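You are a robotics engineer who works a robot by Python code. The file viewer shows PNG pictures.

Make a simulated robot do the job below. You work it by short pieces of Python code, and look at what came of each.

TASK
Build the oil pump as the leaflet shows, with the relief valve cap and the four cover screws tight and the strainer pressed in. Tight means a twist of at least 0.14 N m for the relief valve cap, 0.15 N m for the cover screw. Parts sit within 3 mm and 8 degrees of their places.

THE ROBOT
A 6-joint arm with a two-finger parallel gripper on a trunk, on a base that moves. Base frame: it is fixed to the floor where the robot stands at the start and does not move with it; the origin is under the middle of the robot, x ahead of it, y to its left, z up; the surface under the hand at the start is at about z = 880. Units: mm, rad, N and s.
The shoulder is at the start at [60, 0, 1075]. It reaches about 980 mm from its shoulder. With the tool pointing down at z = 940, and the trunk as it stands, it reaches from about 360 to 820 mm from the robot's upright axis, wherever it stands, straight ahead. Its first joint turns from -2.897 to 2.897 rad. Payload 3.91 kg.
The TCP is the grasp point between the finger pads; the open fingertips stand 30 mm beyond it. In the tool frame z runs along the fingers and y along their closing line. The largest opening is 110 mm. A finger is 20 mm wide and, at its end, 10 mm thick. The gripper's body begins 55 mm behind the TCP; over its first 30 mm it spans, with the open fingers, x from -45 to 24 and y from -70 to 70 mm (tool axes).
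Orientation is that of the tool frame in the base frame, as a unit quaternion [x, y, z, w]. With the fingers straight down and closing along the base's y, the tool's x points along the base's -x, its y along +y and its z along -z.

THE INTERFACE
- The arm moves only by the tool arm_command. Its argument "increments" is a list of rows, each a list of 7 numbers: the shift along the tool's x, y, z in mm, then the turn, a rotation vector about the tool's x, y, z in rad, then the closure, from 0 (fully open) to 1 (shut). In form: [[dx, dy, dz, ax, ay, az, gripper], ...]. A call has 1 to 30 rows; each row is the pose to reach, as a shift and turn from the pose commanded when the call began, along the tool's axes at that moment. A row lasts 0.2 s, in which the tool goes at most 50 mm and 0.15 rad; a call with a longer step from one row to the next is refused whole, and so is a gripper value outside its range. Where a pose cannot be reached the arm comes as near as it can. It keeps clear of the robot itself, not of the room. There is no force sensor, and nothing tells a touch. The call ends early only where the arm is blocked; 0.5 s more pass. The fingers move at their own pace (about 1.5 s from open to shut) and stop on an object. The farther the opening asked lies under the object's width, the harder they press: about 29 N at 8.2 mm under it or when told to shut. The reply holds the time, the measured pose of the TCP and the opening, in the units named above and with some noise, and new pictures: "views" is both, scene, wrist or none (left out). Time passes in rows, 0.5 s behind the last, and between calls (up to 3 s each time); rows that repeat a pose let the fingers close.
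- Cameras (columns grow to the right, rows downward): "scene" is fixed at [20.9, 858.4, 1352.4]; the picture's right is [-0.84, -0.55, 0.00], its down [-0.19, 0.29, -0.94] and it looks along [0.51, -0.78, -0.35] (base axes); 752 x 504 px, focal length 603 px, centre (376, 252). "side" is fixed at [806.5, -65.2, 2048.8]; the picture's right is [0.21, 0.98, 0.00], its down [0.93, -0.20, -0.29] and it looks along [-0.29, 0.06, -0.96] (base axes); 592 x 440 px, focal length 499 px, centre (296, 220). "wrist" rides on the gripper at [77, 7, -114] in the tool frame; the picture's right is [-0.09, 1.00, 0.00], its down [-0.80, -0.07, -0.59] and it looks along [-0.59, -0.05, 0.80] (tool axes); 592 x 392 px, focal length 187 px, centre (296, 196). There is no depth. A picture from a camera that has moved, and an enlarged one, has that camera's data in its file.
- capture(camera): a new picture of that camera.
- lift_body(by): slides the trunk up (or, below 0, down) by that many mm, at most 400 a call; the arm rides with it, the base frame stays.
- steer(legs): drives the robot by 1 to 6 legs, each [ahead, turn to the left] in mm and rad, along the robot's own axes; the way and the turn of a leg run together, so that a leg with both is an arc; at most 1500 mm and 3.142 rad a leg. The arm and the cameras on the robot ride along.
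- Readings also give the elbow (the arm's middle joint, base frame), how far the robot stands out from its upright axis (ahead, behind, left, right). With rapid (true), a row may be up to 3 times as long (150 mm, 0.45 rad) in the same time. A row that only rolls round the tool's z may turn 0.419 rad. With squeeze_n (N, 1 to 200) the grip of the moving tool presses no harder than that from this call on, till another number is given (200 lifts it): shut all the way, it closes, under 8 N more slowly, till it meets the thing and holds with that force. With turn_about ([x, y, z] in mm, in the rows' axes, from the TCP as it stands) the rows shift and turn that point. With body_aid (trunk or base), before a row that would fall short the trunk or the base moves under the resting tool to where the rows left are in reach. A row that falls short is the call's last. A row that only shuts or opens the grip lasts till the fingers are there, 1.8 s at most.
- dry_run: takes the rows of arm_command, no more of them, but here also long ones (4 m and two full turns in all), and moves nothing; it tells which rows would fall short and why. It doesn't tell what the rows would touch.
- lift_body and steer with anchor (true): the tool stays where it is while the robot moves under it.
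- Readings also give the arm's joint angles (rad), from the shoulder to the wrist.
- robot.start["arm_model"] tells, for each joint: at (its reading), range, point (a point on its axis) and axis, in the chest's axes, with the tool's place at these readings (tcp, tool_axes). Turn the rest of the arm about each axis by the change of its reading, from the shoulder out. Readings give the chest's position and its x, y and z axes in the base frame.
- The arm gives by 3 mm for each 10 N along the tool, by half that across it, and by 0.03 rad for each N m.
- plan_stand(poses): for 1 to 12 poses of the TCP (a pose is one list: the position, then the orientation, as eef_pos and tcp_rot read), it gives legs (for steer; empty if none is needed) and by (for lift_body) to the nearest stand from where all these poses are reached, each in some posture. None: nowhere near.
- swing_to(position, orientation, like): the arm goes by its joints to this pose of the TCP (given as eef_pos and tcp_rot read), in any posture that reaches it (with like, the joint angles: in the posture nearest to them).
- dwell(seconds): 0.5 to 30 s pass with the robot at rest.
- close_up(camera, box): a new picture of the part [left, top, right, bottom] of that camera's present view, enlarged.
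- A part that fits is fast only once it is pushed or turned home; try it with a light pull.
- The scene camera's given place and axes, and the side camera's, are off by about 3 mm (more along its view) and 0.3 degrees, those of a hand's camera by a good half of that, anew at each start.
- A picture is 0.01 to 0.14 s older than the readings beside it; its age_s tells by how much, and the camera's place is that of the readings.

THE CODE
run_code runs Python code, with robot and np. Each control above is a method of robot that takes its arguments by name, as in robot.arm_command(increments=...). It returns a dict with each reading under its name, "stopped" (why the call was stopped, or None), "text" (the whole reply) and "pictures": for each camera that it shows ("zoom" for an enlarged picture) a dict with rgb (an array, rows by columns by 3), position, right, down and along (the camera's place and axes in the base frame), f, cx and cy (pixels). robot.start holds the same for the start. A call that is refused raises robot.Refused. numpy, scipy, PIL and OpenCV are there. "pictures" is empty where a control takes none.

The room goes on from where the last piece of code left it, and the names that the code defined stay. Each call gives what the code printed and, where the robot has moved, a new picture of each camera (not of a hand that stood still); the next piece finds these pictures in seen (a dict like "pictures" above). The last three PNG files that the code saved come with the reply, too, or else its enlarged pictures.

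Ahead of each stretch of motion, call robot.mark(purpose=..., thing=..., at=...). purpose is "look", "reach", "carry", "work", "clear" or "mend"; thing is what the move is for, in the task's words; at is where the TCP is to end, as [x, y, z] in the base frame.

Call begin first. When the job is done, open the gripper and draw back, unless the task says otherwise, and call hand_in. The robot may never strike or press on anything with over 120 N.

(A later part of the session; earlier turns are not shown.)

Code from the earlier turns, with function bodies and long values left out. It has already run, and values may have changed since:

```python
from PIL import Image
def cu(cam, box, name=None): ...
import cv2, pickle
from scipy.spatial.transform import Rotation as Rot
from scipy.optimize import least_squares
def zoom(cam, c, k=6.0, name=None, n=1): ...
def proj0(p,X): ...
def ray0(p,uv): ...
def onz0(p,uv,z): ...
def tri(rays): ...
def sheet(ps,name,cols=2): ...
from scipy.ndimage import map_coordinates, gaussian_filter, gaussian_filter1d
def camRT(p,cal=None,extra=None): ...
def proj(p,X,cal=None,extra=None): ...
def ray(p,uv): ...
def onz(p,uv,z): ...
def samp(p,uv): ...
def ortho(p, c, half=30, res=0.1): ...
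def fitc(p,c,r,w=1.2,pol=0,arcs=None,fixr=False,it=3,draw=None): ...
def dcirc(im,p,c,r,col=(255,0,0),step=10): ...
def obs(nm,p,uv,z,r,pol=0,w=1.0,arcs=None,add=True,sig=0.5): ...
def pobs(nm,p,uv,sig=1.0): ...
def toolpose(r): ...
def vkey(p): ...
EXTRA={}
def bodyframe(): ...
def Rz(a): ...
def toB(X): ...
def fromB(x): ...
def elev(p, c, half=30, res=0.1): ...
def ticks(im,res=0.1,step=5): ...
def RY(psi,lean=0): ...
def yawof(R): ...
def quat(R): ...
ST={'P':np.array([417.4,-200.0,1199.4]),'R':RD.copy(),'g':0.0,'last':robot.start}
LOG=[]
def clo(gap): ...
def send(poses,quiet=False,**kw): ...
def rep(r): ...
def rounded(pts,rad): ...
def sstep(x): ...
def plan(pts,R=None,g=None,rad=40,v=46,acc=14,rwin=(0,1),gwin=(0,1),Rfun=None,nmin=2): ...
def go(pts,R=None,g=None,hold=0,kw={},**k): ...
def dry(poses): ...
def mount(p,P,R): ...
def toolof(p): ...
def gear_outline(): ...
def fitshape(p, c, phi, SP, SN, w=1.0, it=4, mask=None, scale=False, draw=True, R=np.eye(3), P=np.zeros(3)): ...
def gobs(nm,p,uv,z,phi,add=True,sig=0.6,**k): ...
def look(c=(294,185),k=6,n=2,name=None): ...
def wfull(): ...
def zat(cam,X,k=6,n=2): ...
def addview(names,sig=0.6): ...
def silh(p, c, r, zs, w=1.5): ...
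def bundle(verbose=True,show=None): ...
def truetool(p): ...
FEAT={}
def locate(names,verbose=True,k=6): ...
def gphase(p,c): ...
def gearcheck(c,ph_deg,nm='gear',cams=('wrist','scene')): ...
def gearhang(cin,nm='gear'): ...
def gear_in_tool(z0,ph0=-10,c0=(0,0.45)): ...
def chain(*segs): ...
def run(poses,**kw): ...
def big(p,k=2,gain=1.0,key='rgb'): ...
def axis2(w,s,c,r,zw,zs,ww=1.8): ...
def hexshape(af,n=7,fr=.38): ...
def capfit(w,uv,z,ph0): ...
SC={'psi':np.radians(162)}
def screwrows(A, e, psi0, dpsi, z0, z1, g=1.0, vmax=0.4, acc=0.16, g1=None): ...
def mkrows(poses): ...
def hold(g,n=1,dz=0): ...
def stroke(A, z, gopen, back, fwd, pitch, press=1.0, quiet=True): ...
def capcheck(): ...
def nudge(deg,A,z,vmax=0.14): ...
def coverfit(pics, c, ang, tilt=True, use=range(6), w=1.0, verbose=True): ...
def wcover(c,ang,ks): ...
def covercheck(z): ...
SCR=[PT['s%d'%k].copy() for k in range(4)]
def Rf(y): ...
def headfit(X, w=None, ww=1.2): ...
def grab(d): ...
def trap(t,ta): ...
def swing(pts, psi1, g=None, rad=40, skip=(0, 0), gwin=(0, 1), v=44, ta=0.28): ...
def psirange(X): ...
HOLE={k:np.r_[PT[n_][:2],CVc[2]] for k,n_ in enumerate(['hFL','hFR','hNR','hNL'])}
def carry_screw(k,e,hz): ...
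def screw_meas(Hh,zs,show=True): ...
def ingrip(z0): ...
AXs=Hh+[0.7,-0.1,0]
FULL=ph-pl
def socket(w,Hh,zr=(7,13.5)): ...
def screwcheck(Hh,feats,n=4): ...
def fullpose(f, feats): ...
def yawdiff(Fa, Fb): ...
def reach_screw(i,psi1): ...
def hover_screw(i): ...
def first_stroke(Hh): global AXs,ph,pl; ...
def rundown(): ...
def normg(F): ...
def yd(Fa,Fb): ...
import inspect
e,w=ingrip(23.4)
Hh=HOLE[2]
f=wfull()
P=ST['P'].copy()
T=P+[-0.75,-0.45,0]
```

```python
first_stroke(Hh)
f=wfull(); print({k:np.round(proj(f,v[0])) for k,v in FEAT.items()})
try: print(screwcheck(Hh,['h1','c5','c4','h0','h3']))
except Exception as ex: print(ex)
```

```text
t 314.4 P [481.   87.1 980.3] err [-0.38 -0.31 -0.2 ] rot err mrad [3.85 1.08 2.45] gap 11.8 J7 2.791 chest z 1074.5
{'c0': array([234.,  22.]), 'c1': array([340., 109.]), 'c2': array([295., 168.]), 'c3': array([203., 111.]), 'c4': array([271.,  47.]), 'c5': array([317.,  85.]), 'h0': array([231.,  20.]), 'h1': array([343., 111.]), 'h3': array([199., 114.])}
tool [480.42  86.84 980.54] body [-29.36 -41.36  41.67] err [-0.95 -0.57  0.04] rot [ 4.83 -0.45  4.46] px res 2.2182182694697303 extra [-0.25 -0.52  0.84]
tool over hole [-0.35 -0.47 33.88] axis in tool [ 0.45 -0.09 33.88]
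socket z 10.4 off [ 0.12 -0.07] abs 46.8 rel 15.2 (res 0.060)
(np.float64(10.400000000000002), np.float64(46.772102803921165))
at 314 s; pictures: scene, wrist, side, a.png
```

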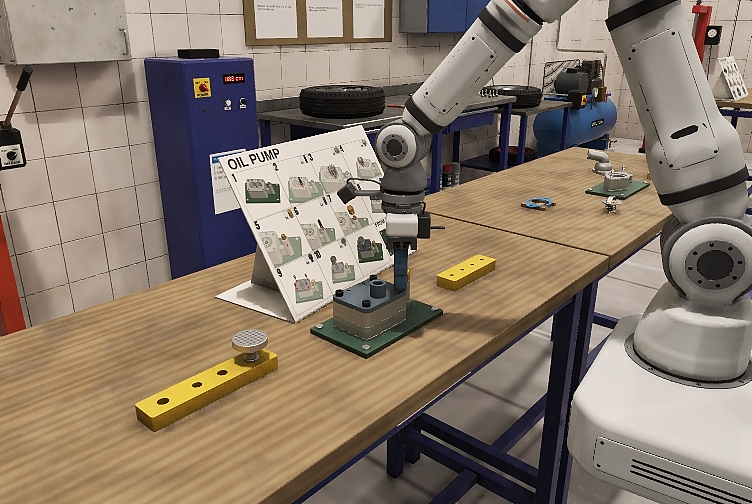

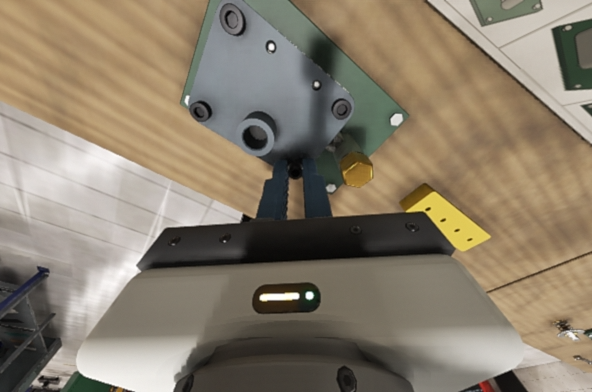

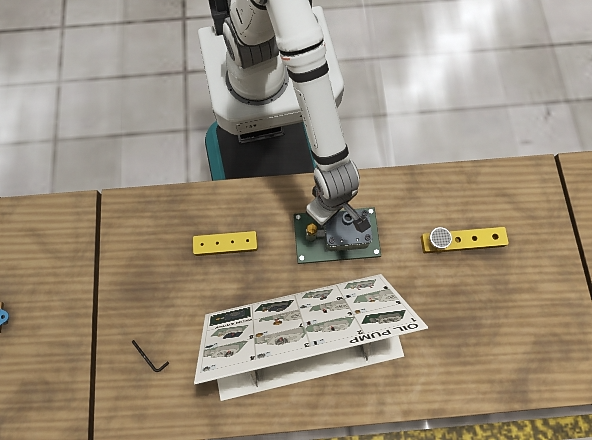

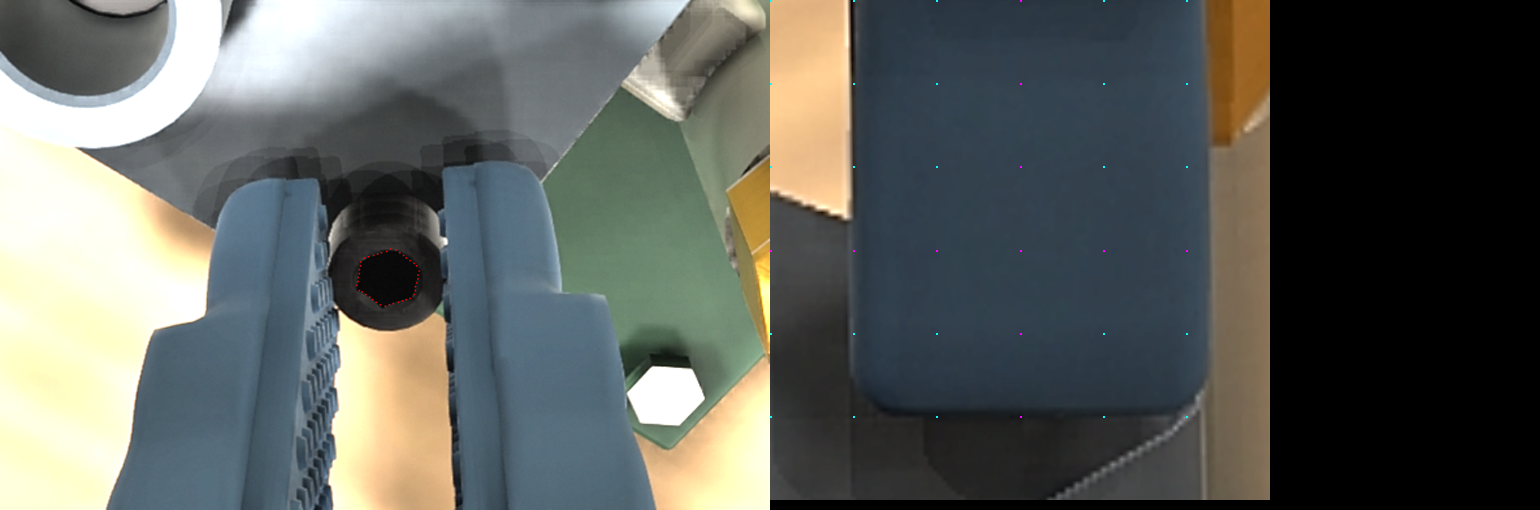

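```python
stroke(AXs,980.8,clo(20),FULL,FULL,1.25,press=0.4)
stroke(AXs,979.7,clo(20),FULL,FULL,1.25,press=0.4)
stroke(AXs,978.8,clo(20),FULL,FULL,1.25,press=0.3)
r=stroke(AXs,978.1,clo(20),FULL,np.radians(215),0.6,press=0.2,quiet=False)
f=wfull(); print({k:np.round(proj(f,v[0])) for k,v in FEAT.items()})
try: print(screwcheck(Hh,['h3','h0','c4']))
except Exception as ex: print(ex)
```

```text
t 350.2 P [480.8  87.9 977.4] err [-0.58  0.49 -0.14] rot err mrad [1.46 3.72 0.59] gap 11.9 J7 0.951 chest z 1074.5
{'c0': array([415., 161.]), 'c1': array([332., 209.]), 'c2': array([295., 170.]), 'c3': array([385., 103.]), 'c4': array([389., 178.]), 'c5': array([353., 199.]), 'h0': array([420., 166.]), 'h1': array([333., 214.]), 'h3': array([389., 105.])}
tool [480.62  87.49 977.84] body [-29.25 -40.68  38.97] err [-0.75  0.08  0.3 ] rot [1.46 3.14 2.46] px res 1.4144462241284828 extra [-0.49 -0.05  1.48]
tool over hole [-0.15  0.18 31.17] axis in tool [-0.34  0.01 31.17]
socket z 7.6 off [-0.02  0.03] abs 3.3 rel 46.0 (res 0.034)
(np.float64(7.6000000000000005), np.float64(3.3138347847328458))
at 350 s; pictures: scene, wrist, side, a.png
```

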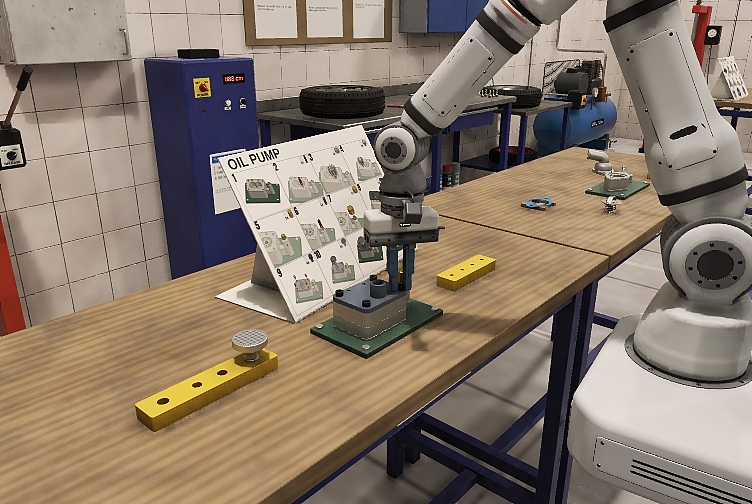

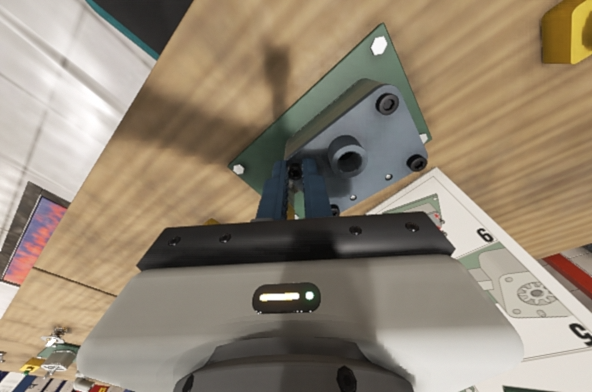

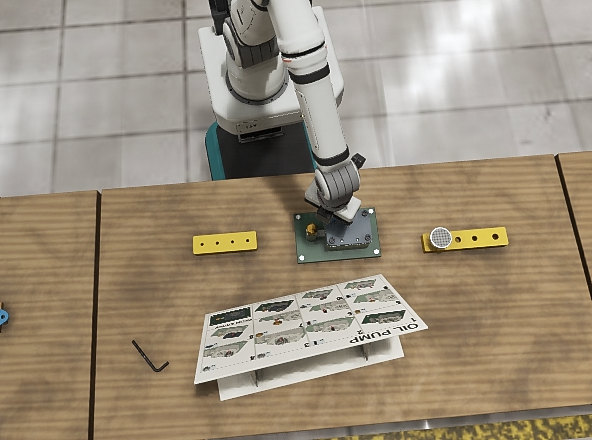

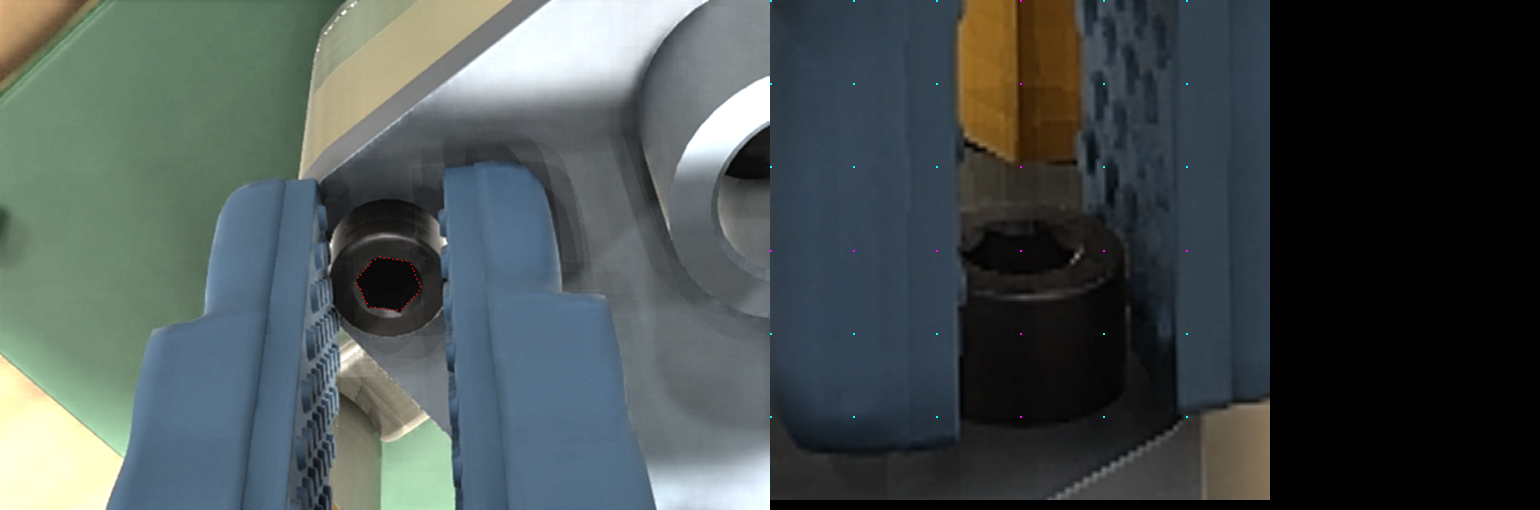

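```python
for P_,R_,r_ in LOG[-62:]:
    if r_['finger_gap']<13.5 and P_[2]<990:
        Pm,Rm=toolpose(r_); print(r_['t'],np.round(P_,1),'gap',r_['finger_gap'],'J7',r_['joint angles'][-1],'yaw err %.1f'%(1000*Rot.from_matrix(Rm@R_.T).as_rotvec()[2]))
WC=ST['P']+[0,0,205]
def wristpic(): return zat('scene',WC-[0,0,20],6)
W0=wristpic(); Image.fromarray(W0['rgb']).save('a.png')
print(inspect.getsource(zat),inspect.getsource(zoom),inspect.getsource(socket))
```

```text
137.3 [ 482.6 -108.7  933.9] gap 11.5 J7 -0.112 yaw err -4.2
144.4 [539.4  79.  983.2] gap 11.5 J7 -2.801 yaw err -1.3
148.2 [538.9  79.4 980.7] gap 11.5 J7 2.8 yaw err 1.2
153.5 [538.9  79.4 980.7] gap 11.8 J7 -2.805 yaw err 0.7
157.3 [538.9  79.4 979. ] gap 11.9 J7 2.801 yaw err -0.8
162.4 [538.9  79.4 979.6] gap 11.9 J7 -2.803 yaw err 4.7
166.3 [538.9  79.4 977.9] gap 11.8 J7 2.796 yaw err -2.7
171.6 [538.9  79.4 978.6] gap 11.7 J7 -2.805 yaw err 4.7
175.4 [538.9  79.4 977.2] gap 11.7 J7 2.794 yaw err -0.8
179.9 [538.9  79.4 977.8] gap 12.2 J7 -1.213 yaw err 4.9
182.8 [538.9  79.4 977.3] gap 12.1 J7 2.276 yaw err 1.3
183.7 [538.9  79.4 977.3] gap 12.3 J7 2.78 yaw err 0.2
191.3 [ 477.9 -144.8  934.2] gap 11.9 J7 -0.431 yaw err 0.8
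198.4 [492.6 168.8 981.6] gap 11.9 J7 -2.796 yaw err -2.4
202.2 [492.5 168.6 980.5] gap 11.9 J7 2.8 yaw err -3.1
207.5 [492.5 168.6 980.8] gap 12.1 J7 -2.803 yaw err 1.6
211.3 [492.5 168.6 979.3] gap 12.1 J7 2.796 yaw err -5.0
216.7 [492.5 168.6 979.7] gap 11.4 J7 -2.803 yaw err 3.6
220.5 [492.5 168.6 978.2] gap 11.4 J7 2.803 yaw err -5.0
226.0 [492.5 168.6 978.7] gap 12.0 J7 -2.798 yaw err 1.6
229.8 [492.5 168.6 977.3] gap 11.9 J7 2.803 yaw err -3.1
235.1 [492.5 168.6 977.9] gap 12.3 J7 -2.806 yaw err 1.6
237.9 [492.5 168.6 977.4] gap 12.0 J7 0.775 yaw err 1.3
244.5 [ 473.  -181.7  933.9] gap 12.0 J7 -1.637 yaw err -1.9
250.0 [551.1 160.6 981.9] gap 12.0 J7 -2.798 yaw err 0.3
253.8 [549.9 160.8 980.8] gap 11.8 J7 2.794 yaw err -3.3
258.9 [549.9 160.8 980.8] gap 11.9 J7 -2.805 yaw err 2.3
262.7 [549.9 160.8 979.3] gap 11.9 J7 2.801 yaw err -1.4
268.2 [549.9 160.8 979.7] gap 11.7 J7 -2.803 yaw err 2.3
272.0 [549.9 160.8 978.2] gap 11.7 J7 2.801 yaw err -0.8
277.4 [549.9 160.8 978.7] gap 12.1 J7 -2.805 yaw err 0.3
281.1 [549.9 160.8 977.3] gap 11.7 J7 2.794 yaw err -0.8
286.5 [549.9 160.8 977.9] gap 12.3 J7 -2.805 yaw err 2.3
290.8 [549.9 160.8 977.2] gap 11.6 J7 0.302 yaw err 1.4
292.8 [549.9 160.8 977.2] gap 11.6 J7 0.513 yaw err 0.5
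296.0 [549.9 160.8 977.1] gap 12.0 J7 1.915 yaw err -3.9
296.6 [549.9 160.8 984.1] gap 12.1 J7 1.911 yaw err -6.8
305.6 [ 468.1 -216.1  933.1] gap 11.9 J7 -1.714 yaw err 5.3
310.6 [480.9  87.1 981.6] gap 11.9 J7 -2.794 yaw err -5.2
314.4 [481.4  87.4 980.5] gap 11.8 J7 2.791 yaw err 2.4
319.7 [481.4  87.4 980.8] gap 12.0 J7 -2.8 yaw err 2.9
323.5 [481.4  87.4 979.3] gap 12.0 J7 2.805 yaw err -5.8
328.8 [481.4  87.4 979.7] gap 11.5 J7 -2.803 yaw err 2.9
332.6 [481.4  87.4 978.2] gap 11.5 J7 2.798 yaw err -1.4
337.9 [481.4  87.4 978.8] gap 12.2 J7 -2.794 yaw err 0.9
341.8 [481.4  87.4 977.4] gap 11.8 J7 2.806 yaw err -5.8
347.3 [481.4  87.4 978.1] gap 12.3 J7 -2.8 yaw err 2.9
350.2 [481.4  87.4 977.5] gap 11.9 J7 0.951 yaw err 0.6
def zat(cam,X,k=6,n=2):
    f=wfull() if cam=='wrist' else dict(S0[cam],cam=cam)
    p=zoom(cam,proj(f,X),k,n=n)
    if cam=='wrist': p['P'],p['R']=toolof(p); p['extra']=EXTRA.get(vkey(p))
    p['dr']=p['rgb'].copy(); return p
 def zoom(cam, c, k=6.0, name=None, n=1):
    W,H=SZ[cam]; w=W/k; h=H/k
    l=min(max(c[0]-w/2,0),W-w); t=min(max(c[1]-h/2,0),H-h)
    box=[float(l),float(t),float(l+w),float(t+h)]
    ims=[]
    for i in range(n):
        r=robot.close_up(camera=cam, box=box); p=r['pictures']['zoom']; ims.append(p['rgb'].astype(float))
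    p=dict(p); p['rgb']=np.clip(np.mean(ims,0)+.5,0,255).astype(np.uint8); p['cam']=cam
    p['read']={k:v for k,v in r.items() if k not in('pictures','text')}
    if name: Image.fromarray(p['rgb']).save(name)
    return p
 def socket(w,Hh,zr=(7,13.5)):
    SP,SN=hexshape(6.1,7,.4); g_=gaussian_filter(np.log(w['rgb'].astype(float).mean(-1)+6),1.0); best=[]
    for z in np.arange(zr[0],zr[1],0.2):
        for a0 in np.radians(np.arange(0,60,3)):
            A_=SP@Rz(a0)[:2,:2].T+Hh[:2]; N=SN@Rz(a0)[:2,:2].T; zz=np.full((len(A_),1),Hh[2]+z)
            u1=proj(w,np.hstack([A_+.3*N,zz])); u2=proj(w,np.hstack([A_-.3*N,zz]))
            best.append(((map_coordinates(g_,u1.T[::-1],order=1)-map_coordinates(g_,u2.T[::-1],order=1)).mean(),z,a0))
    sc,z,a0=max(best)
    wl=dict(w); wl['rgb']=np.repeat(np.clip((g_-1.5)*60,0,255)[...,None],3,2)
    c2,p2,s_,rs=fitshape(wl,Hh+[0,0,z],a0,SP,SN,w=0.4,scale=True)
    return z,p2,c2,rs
at 350 s; pictures: a.png
```

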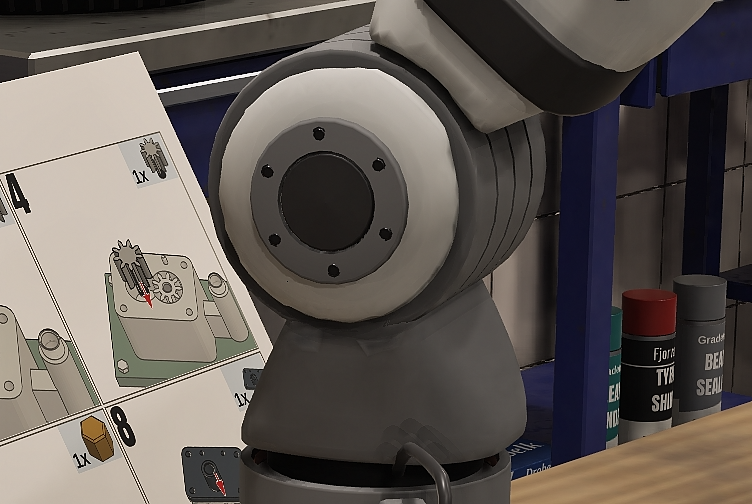

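```python
def hubshift(A,B):
    ga,gb=[cv2.GaussianBlur(cv2.cvtColor(x['rgb'],cv2.COLOR_RGB2GRAY).astype(np.float32),(0,0),1.2) for x in(A,B)]
    T=ga[115:290,245:410]; res=cv2.matchTemplate(gb,T,cv2.TM_CCOEFF_NORMED); _,_,_,l=cv2.minMaxLoc(res)
    M=np.array([[1,0,l[0]],[0,1,l[1]]],np.float32); _,M=cv2.findTransformECC(T,gb,M,cv2.MOTION_TRANSLATION,(3,100,1e-6))
    d=np.array([M[0,2]-245,M[1,2]-115]); X=WC; u=proj(A,X); sz=(proj(A,X+[0,0,1])-u); sx=(proj(A,X+np.array(A['right']))-u)
    return np.linalg.solve(np.c_[sx,sz],d)
robot.mark(purpose='work',thing='cover screw',at=[float(x) for x in ST['P']])
P0=ST['P'].copy()
r=send([(P0+[0,0,3.0],ST['R'],1.0)]); W1=wristpic(); print('after pull',hubshift(W0,W1))
r=send(screwrows(AXs,(0,0),SC['psi'],-np.radians(35),P0[2]+3,P0[2]+3)); SC['psi']-=np.radians(35)
W2=wristpic(); print('after twist',hubshift(W0,W2))
try: print(screwcheck(Hh,['h3','h0','c4']))
except Exception as ex: print(ex)
F2=wfull()
```

```text
t 350.5 P [480.9  87.8 977.4] err [-0.48  0.39 -3.14] rot err mrad [ 0.33  6.32 -3.86] gap 11.9 J7 0.951 chest z 1074.4
after pull [-0.22  0.11]
t 351.6 P [481.7  87.1 978.2] err [ 0.32 -0.31 -2.34] rot err mrad [ 3.11 -2.51  1.75] gap 11.8 J7 1.557 chest z 1074.6
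after twist [1.51 1.46]
tool [480.93  86.73 979.36] body [-28.85 -41.39  40.49] err [-0.44 -0.68 -1.18] rot [ 2.36 -2.35  7.63] px res 2.07997189591174 extra [-0.38  0.29  0.52]
tool over hole [ 0.16 -0.58 32.7 ] axis in tool [ 0.54 -0.12 32.7 ]
socket z 7.8 off [0.26 0.02] abs 0.0 rel 17.4 (res 0.067)
(np.float64(7.800000000000001), np.float64(0.031307558963781665))
at 352 s; pictures: scene, wrist, side, a.png
```

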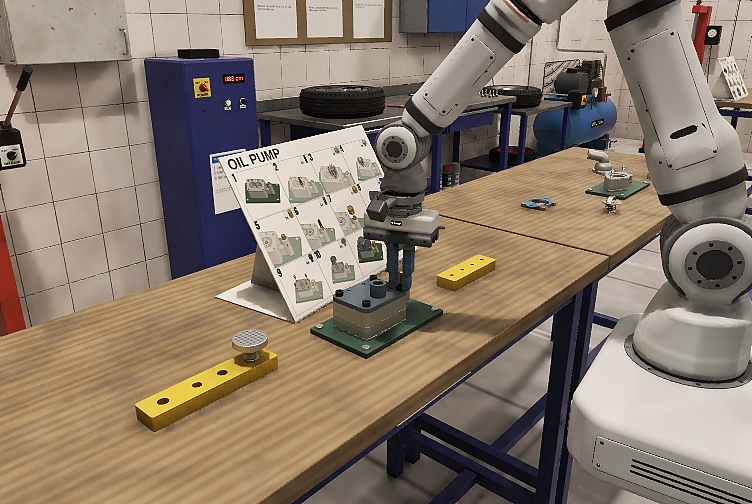

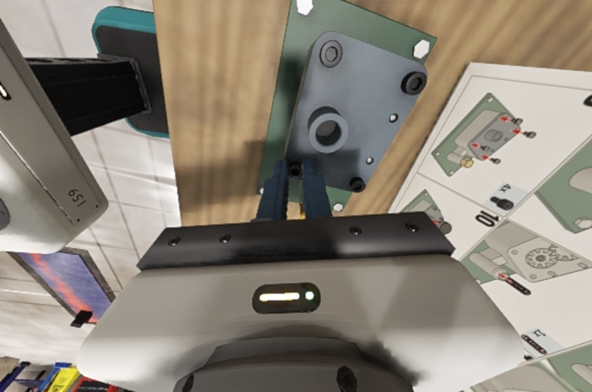

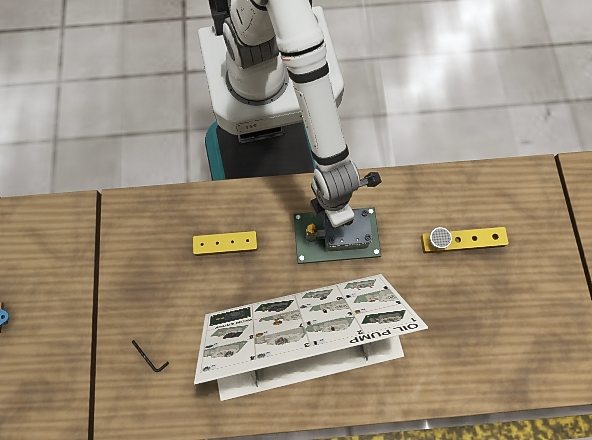

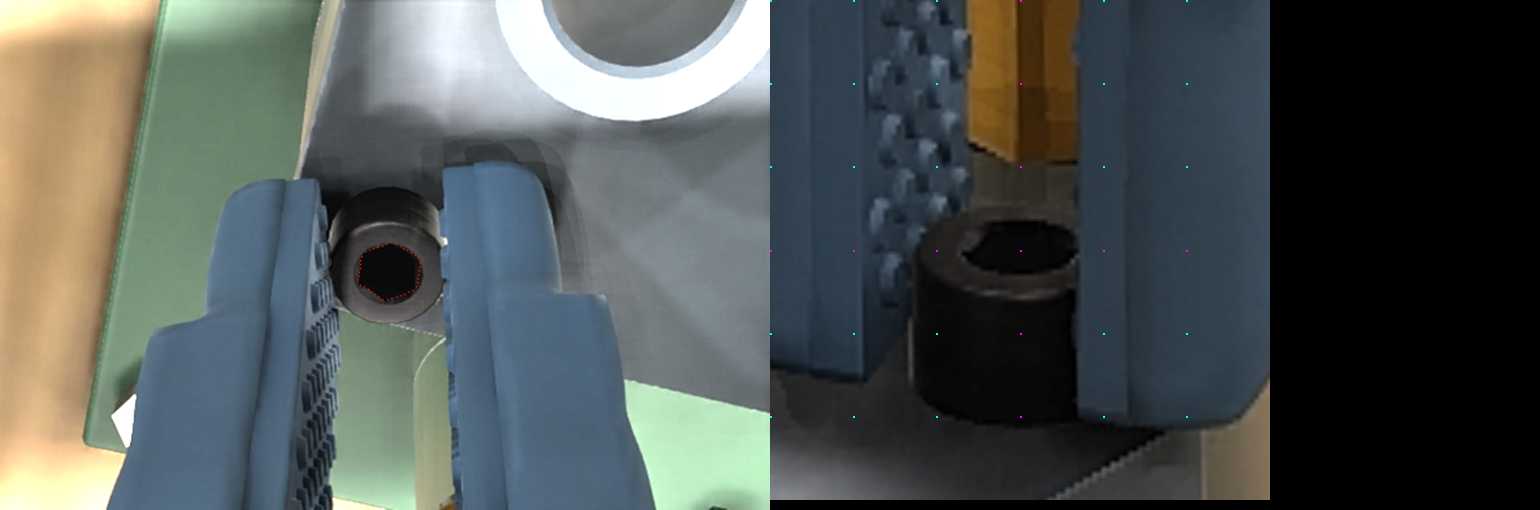

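```python
robot.mark(purpose='clear',thing='cover screw',at=[float(x) for x in ST['P']])
W2b=wristpic(); print('before',hubshift(W0,W2b)); Fa=wfull()
r=send([(ST['P'].copy(),ST['R'],clo(22))]*2)
W3=wristpic(); print('after release',hubshift(W0,W3)); Fb=wfull(); yd(Fa,Fb); yd(F2,Fb)
print(r['joint angles'])
try: print(screwcheck(Hh,['h3','h0','c4']))
except Exception as ex: print(ex)
```

```text
before [1.51 1.46]
t 352.6 P [481.4  87.7 980.6] err [0.02 0.29 0.06] rot err mrad [ 3.11 -2.51  1.75] gap 21.7 J7 1.557 chest z 1074.6
after release [1.64 3.56]
n 207 shift [-0.04 -0.09  1.84] turn mrad [ 0.4  -1.28 -2.08] med px 0.10221669087422924
n 203 shift [-0.04 -0.1   1.85] turn mrad [ 0.45 -1.27 -2.08] med px 0.10567552482103792
[-0.202, 0.319, 0.0, 2.119, 0.003, 0.702, 1.557]
tool [480.83  86.64 981.23] body [-28.93 -41.5   42.36] err [-0.55 -0.77  0.69] rot [ 4.14 -3.33  5.59] px res 2.113776059055681 extra [-0.14 -0.68  0.82]
tool over hole [ 0.05 -0.67 34.57] axis in tool [ 0.55 -0.05 34.57]
socket z 7.6 off [0.11 0.01] abs 1.8 rel 19.3 (res 0.045)
(np.float64(7.6000000000000005), np.float64(1.809174978667094))
at 353 s; pictures: scene, wrist, side, a.png
```

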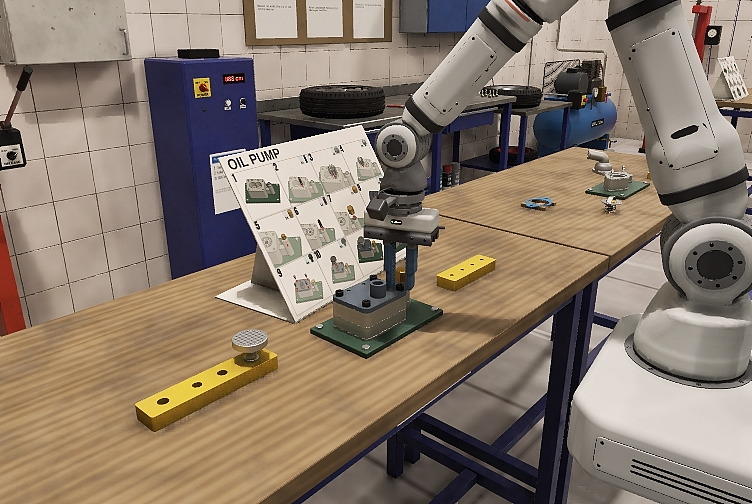

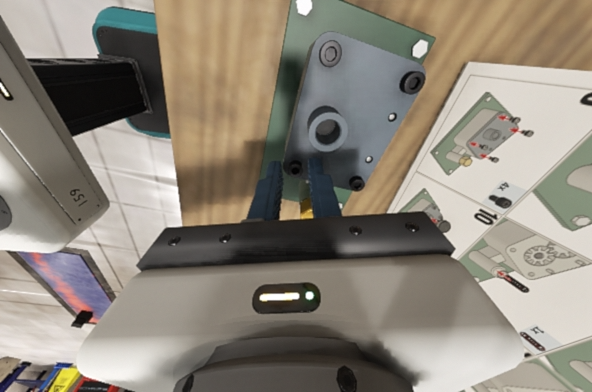

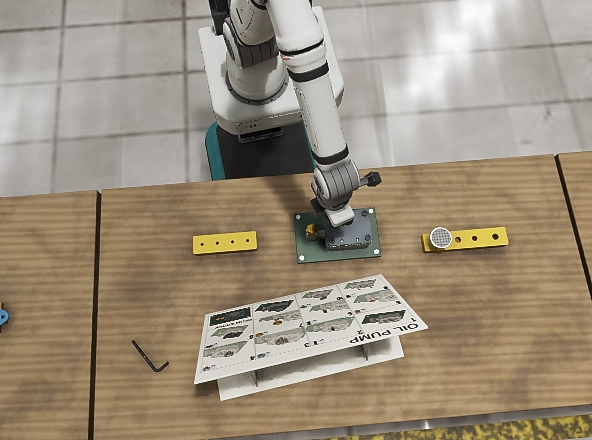

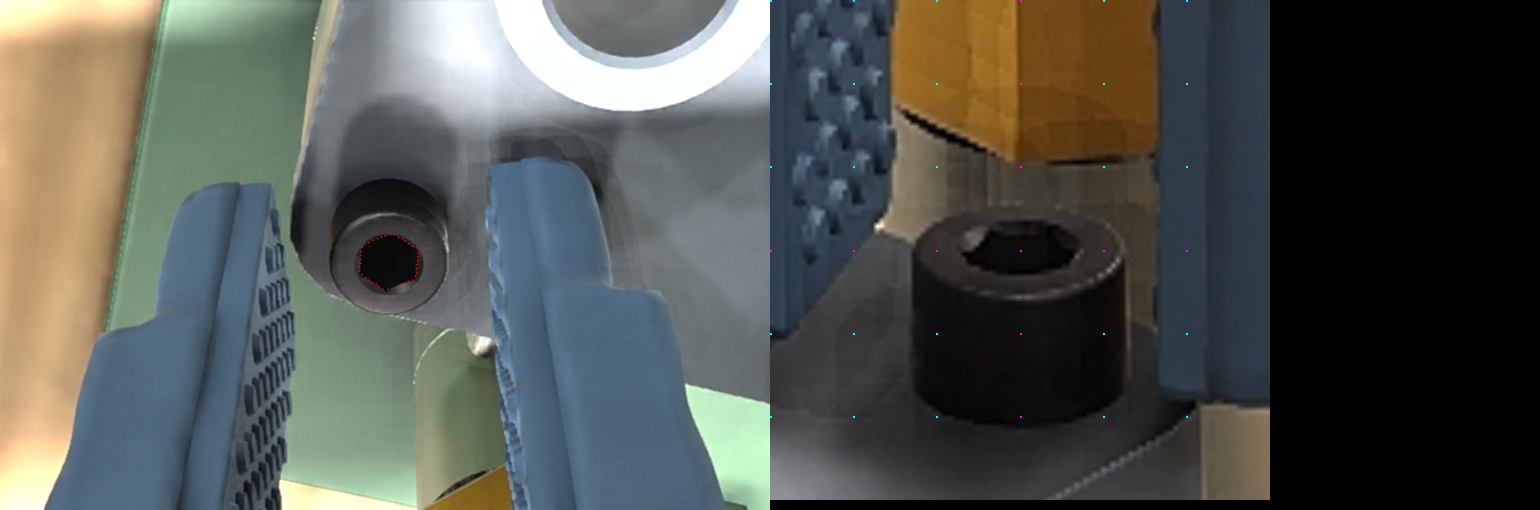

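```python
print(robot.start['arm_model'])
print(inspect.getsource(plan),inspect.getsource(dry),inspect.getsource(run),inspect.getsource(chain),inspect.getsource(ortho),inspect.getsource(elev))
s=zat('side',np.array([700,-378,883.]),6,n=4); s2=zat('scene',np.array([680,-390,883.]),6,n=3)
sheet([s['rgb'],s2['rgb']],'a.png')
```

```text
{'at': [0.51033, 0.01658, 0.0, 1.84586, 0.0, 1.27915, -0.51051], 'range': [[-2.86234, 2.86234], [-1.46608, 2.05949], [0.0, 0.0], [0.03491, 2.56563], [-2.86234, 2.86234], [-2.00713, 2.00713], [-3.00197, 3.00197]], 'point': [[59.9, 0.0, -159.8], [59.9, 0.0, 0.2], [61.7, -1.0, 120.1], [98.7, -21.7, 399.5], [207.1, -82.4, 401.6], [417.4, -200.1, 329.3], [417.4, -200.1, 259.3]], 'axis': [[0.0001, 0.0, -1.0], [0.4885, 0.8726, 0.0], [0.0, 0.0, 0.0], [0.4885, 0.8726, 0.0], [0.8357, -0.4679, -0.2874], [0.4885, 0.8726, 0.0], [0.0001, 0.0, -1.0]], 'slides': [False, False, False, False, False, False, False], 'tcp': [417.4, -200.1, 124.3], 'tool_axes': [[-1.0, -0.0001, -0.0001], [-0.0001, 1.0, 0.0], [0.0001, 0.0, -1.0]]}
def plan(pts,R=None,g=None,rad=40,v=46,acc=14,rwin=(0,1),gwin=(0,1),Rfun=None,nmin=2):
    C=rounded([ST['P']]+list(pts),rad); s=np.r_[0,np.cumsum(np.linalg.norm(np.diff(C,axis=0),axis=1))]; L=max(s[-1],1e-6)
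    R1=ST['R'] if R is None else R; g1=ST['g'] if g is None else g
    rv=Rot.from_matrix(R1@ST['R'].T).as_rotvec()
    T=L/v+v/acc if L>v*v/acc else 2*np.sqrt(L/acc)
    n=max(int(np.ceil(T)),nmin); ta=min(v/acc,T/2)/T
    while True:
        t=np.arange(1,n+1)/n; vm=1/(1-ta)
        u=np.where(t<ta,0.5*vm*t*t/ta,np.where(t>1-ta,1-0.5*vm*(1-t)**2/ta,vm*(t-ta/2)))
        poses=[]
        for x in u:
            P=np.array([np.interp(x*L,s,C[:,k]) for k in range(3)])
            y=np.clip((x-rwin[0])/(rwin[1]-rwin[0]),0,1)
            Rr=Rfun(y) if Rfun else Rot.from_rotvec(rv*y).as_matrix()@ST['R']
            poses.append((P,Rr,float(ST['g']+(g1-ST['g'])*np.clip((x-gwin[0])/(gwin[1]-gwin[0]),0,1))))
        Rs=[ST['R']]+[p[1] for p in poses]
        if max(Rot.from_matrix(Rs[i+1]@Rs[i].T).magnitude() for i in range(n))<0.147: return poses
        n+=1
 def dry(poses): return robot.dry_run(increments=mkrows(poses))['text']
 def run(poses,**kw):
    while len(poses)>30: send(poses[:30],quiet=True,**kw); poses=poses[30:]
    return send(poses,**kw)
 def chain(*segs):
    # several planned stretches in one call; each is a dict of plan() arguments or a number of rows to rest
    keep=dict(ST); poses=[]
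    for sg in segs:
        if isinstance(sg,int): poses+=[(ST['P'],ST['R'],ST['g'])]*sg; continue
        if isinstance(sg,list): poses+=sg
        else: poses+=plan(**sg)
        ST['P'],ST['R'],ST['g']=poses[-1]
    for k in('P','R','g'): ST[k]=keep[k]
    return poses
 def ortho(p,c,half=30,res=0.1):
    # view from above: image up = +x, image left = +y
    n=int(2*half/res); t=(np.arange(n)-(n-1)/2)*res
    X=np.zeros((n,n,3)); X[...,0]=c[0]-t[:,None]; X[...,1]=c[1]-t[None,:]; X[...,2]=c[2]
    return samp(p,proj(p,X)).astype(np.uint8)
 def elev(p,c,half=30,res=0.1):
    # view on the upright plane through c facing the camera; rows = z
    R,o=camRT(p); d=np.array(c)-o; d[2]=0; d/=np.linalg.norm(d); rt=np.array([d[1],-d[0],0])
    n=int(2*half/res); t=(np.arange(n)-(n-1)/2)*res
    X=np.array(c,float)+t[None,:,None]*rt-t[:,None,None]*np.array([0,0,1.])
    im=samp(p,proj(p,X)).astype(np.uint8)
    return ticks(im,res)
at 353 s; pictures: a.png
```

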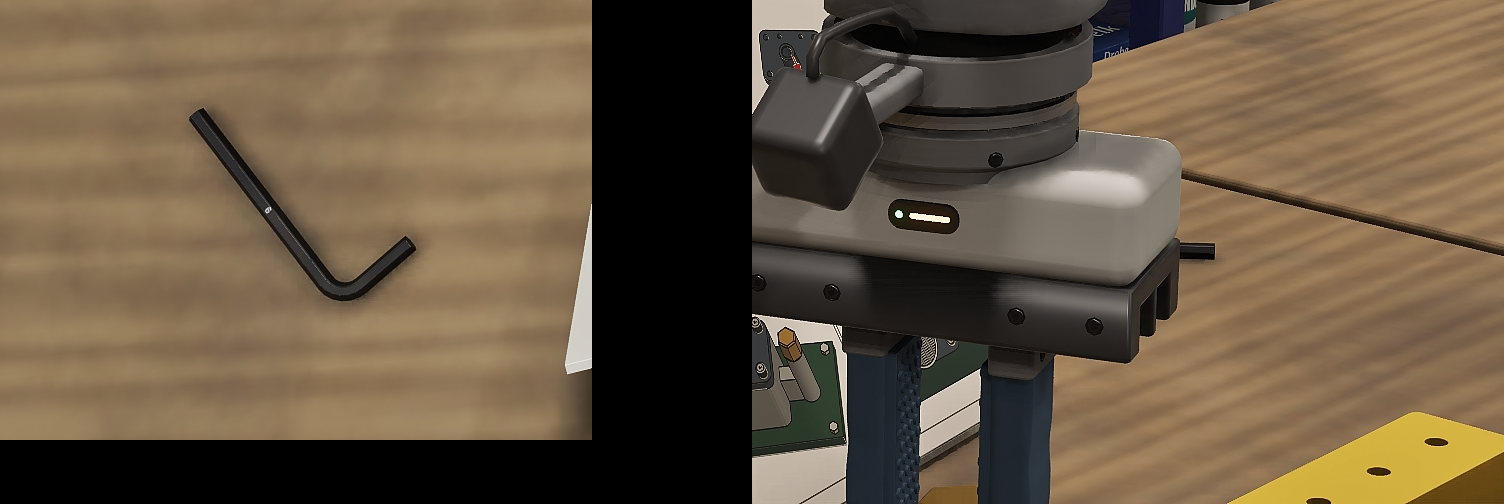

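```python
KC=np.array([700,-378,883.5])
im=ortho(s,KC,65,0.15); g_=gaussian_filter(im.astype(float).mean(-1),1.5)
m=g_<62; yy,xx=np.nonzero(m); n=im.shape[0]; t=(np.arange(n)-(n-1)/2)*0.15
XY=np.c_[KC[0]-t[yy],KC[1]-t[xx]]
a=np.radians(28.5)
for it in range(3):
    U=np.array([np.cos(a),np.sin(a)]); V=np.array([-np.sin(a),np.cos(a)]); q=np.c_[(XY-[651.9,-410.2])@U,(XY-[651.9,-410.2])@V]
    L=q[(q[:,0]>4)&(q[:,0]<76)&(abs(q[:,1])<7)]; pf=np.polyfit(L[:,0],L[:,1],1); a+=np.arctan(pf[0])
S_=q[(q[:,1]>15)&(q[:,1]<28)&(q[:,0]>80)]
print('az',np.degrees(a),'v0',pf[1],'u min',np.percentile(q[:,0],0.1),'short arm u',S_[:,0].mean(),'v max',np.percentile(q[:,1],99.9),'width',len(L)*.0225/72,len(S_)*.0225/13)
KA=a; KE=np.array([651.9,-410.2])+V*pf[1]+U*np.percentile(q[:,0],0.1); print(KE)
Image.fromarray(np.clip(im*1.6,0,255).astype(np.uint8)).save('a.png')
AM=robot.start['arm_model']; JI=[0,1,3,4,5,6]
def fk(q,chest=(0,0,1074.6),allp=False):
    T=np.eye(4); pts=[]
    for i in range(7):
        if i==2: continue
        ax=np.array(AM['axis'][i]); ax=ax/np.linalg.norm(ax); p=np.array(AM['point'][i]); Rr=Rot.from_rotvec(ax*(q[i]-AM['at'][i])).as_matrix()
        pts.append((T@np.r_[p,1])[:3]+chest); M=np.eye(4); M[:3,:3]=Rr; M[:3,3]=p-Rr@p; T=T@M
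    P=(T@np.r_[AM['tcp'],1])[:3]+chest; R=T[:3,:3]@np.array(AM['tool_axes']).T
    return (P,R,np.array(pts)) if allp else (P,R)
def ik(P,R,q0):
    def f(x):
        q=np.array(q0,float); q[JI]=x; p,r=fk(q); return np.r_[p-P,300*Rot.from_matrix(r@R.T).as_rotvec()]
    s_=least_squares(f,np.array(q0,float)[JI]); q=np.array(q0,float); q[JI]=s_.x; return q,np.abs(s_.fun).max()
def ikpath(poses,q0=None,show=1):
    q=np.array(ST['last']['joint angles']) if q0 is None else q0; Q=[]
    for i,(P,R,g) in enumerate(poses):
        q,e_=ik(P,R,q); Q.append(q); rg=np.array(AM['range']); mg=np.minimum(q-rg[:,0],rg[:,1]-q)[JI]
        if show and (i%show==0 or i==len(poses)-1): print(i,np.round(P),np.round(q[JI],2),'margin %.2f'%mg.min(),'err %.1f'%e_,'wrist',np.round(P-205*R[:,2]))
    return np.array(Q)
print(fk(ST['last']['joint angles'])[0],ST['P'],np.degrees(SC['psi']))
```

```text
az 28.83574747228697 v0 -0.2126971993618145 u min -0.6280204680882278 short arm u 91.50386672950495 v max 32.60238855135479 width 6.67875 6.981923076923077
[ 651.45 -410.69]
[480.95  86.68 980.06] [481.38  87.41 980.54] -77.84932501615143
at 353 s; pictures: a.png
```

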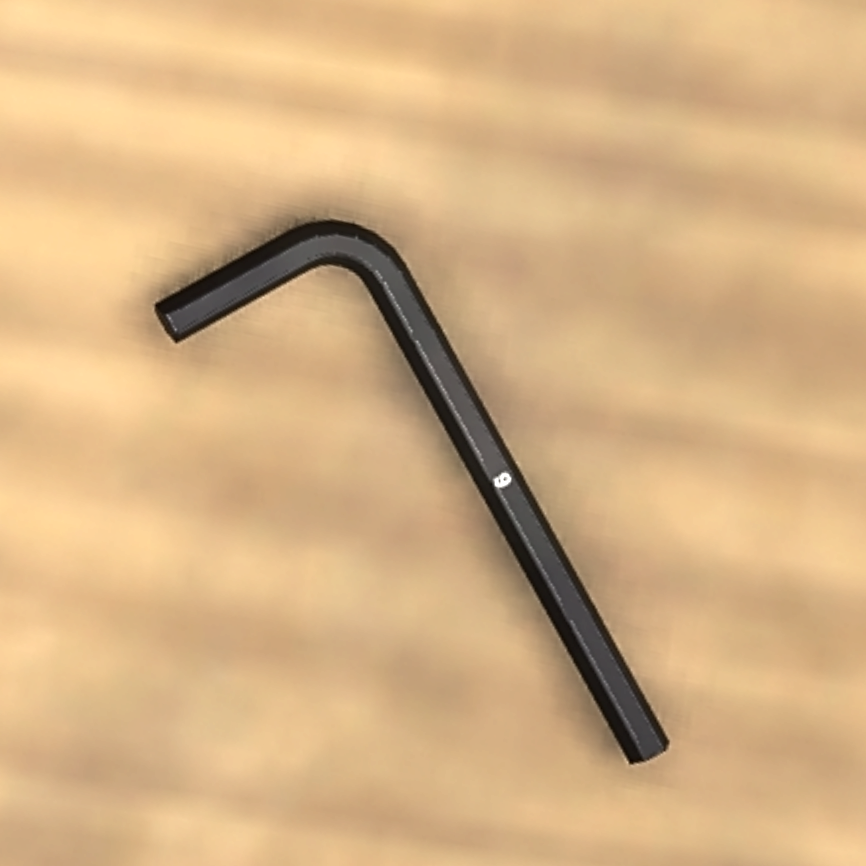

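```python
U=np.array([np.cos(KA),np.sin(KA),0]); GU=69.
KG=np.r_[KE,0]+GU*U; KG[2]=880.5+30.2; PSK=KA-np.pi
q0=np.array(ST['last']['joint angles'])
qk,e_=ik(KG,RY(PSK),q0); print('pick',KG,np.round(qk,2),e_)
print(np.round(SCR,1))
def standpose(hole,th,ztip,depth=27.): 
    R=RY(th-np.pi,-np.pi/2); return np.r_[hole[:2],ztip+GU]-depth*R[:,2],R
for h in (3,0):
  for th in (15,29,45,60,75,90):
    P,R=standpose(SCR[h],np.radians(th),884); q=qk.copy()
    for x in np.linspace(0,1,12):
        q,e_=ik(KG+(P-KG)*x+[0,0,60*np.sin(np.pi*x)],RY(PSK+(np.radians(th)-np.pi-PSK)*x,-np.pi/2*x),q)
    print(h,th,np.round(q[JI],2),'%.1f'%e_,'wrist',np.round(P-205*R[:,2]),'elbow',np.round(fk(q,allp=True)[2][2]))
```

```text
pick [ 711.9  -377.41  910.7 ] [ 0.52  1.21  0.    0.64 -0.    1.29  2.11] 2.2737367544323206e-13
[[ 482.9 -109.9  911.1]
 [ 478.2 -145.4  911.1]
 [ 473.4 -180.9  911.1]
 [ 468.6 -216.6  911.1]]
3 15 [ 0.98  0.81  2.39  1.9   1.59 -0.05] 0.0 wrist [ 244. -277.  953.] elbow [ 235. -262. 1324.]
3 29 [1.01 0.82 2.23 1.62 1.57 0.08] 0.0 wrist [ 266. -329.  953.] elbow [ 229. -271. 1319.]
3 45 [1.   0.87 2.04 1.36 1.62 0.23] 0.0 wrist [ 305. -381.  953.] elbow [ 238. -277. 1304.]
3 60 [0.96 0.93 1.85 1.16 1.72 0.33] 0.0 wrist [ 353. -417.  953.] elbow [ 256. -280. 1285.]
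3 75 [0.9  0.99 1.66 0.99 1.85 0.4 ] 0.0 wrist [ 409. -441.  953.] elbow [ 280. -279. 1262.]
3 90 [0.83 1.06 1.48 0.83 2.   0.43] 0.0 wrist [ 469. -449.  953.] elbow [ 307. -272. 1238.]
0 15 [ 0.71  0.82  2.58  2.16  1.71 -0.21] 0.0 wrist [ 259. -170.  953.] elbow [ 302. -206. 1321.]
0 29 [ 0.79  0.8   2.44  1.84  1.6  -0.1 ] 0.0 wrist [ 280. -222.  953.] elbow [ 281. -223. 1325.]
0 45 [0.81 0.82 2.27 1.54 1.57 0.06] 0.0 wrist [ 319. -274.  953.] elbow [ 278. -231. 1320.]
0 60 [0.79 0.86 2.09 1.31 1.62 0.19] 0.0 wrist [ 367. -311.  953.] elbow [ 290. -233. 1308.]
0 75 [0.74 0.91 1.91 1.11 1.72 0.29] 0.0 wrist [ 423. -334.  953.] elbow [ 309. -229. 1291.]
0 90 [0.68 0.97 1.73 0.94 1.84 0.35] 0.0 wrist [ 483. -342.  953.] elbow [ 333. -220. 1271.]
at 353 s; pictures: none, as the robot has not moved
```

```python
P=ST['P'].copy(); G=KG+[0,0,15]
poses=swing([[P[0],P[1],1030],[530,-210,1030],[G[0],G[1],1000],G],PSK,g=clo(22),rad=[28,150,50],skip=(1,2))
print(len(poses),dry(poses)); Q=ikpath(poses,show=3)
if 'short' not in dry(poses).lower() or True: pass
```

```text
21 every row is in reach
0 [481.  87. 984.] [-0.2   0.31  2.11  0.    0.72  1.56] margin 0.45 err 0.0 wrist [ 481.   87. 1189.]
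3 [ 484.   69. 1029.] [-0.16  0.24  2.07  0.    0.83  1.69] margin 0.49 err 0.0 wrist [ 484.   69. 1234.]
6 [ 503.  -43. 1030.] [ 0.1   0.27  2.02 -0.    0.85  1.67] margin 0.54 err 0.0 wrist [ 503.  -43. 1235.]
9 [ 534. -165. 1028.] [ 0.34  0.39  1.84 -0.    0.91  1.66] margin 0.72 err 0.0 wrist [ 534. -165. 1233.]
12 [ 600. -272. 1018.] [ 0.47  0.63  1.47 -0.    1.05  1.76] margin 0.96 err 0.0 wrist [ 600. -272. 1223.]
15 [ 689. -356. 1002.] [ 0.52  0.99  0.84 -0.    1.32  1.95] margin 0.69 err 0.0 wrist [ 689. -356. 1207.]
18 [ 712. -377.  940.] [ 0.52  1.18  0.62 -0.    1.34  2.11] margin 0.58 err 0.0 wrist [ 712. -377. 1145.]
20 [ 712. -377.  926.] [ 0.52  1.19  0.63 -0.    1.32  2.11] margin 0.60 err 0.0 wrist [ 712. -377. 1131.]
at 353 s; pictures: scene, wrist, side
```

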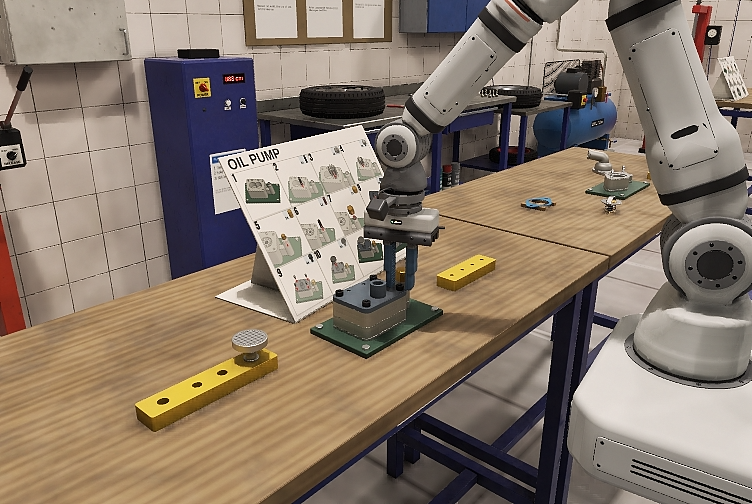

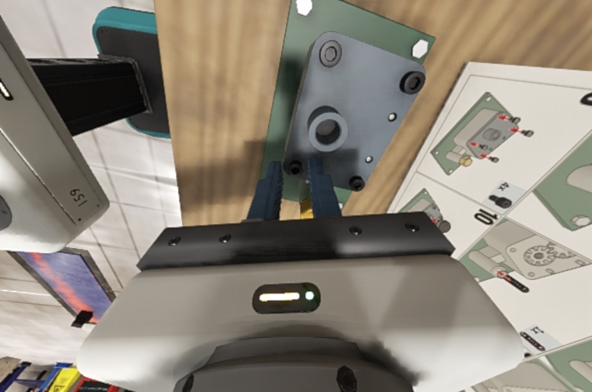

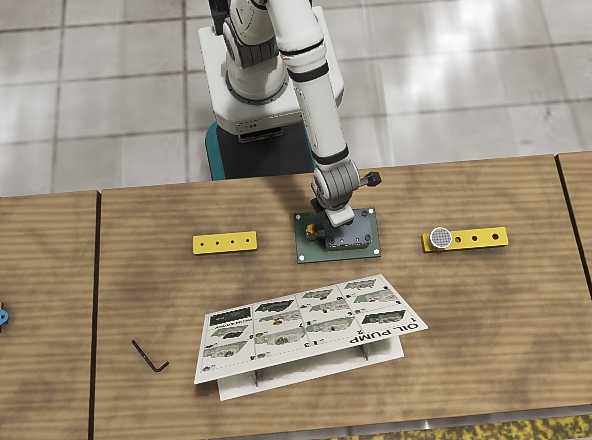

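```python
locate(['h3','h0','c4','c5'])
SOCK0={}; ims=[]
for k_ in range(4):
    w=zat('wrist',HOLE[k_]+[0,0,8],6,n=4); w['extra']=EXTRA[vkey(w)]; w['dr']=w['rgb'].copy()
    z,p2,c2,rs=socket(w,HOLE[k_],zr=(6.6,8.4)); SOCK0[k_]=np.degrees(p2)%60; print(k_,'z %.1f'%z,(c2-HOLE[k_])[:2],'abs %.1f res %.3f'%(SOCK0[k_],rs))
    ims.append(np.clip(ortho(w,HOLE[k_]+[0,0,7.5],9,0.05)*2.5,0,255).astype(np.uint8))
sheet(ims,'a.png')
robot.mark(purpose='reach',thing='hex key',at=[float(x) for x in KG])
r=run(poses); SC['psi']=PSK
```

```text
tool [480.92  86.63 981.28] body [-28.84 -41.49  42.41] err [-0.46 -0.78  0.74] rot [ 3.12 -3.49  6.53] px res 1.6406923706549605 extra [-0.14 -0.58  0.79]
0 z 6.6 [ 0.22 -0.09] abs 16.4 res 0.157
1 z 7.6 [0.12 0.23] abs 16.3 res 0.066
2 z 7.8 [0.19 0.08] abs 1.7 res 0.069
3 z 8.4 [-0.21 -0.19] abs 21.0 res 0.085
t 357.2 P [ 712.7 -377.2  925. ] err [ 0.8   0.21 -0.7 ] rot err mrad [-1.49  5.81  4.14] gap 21.7 J7 2.114 chest z 1074.5
at 357 s; pictures: scene, wrist, side, a.png
```

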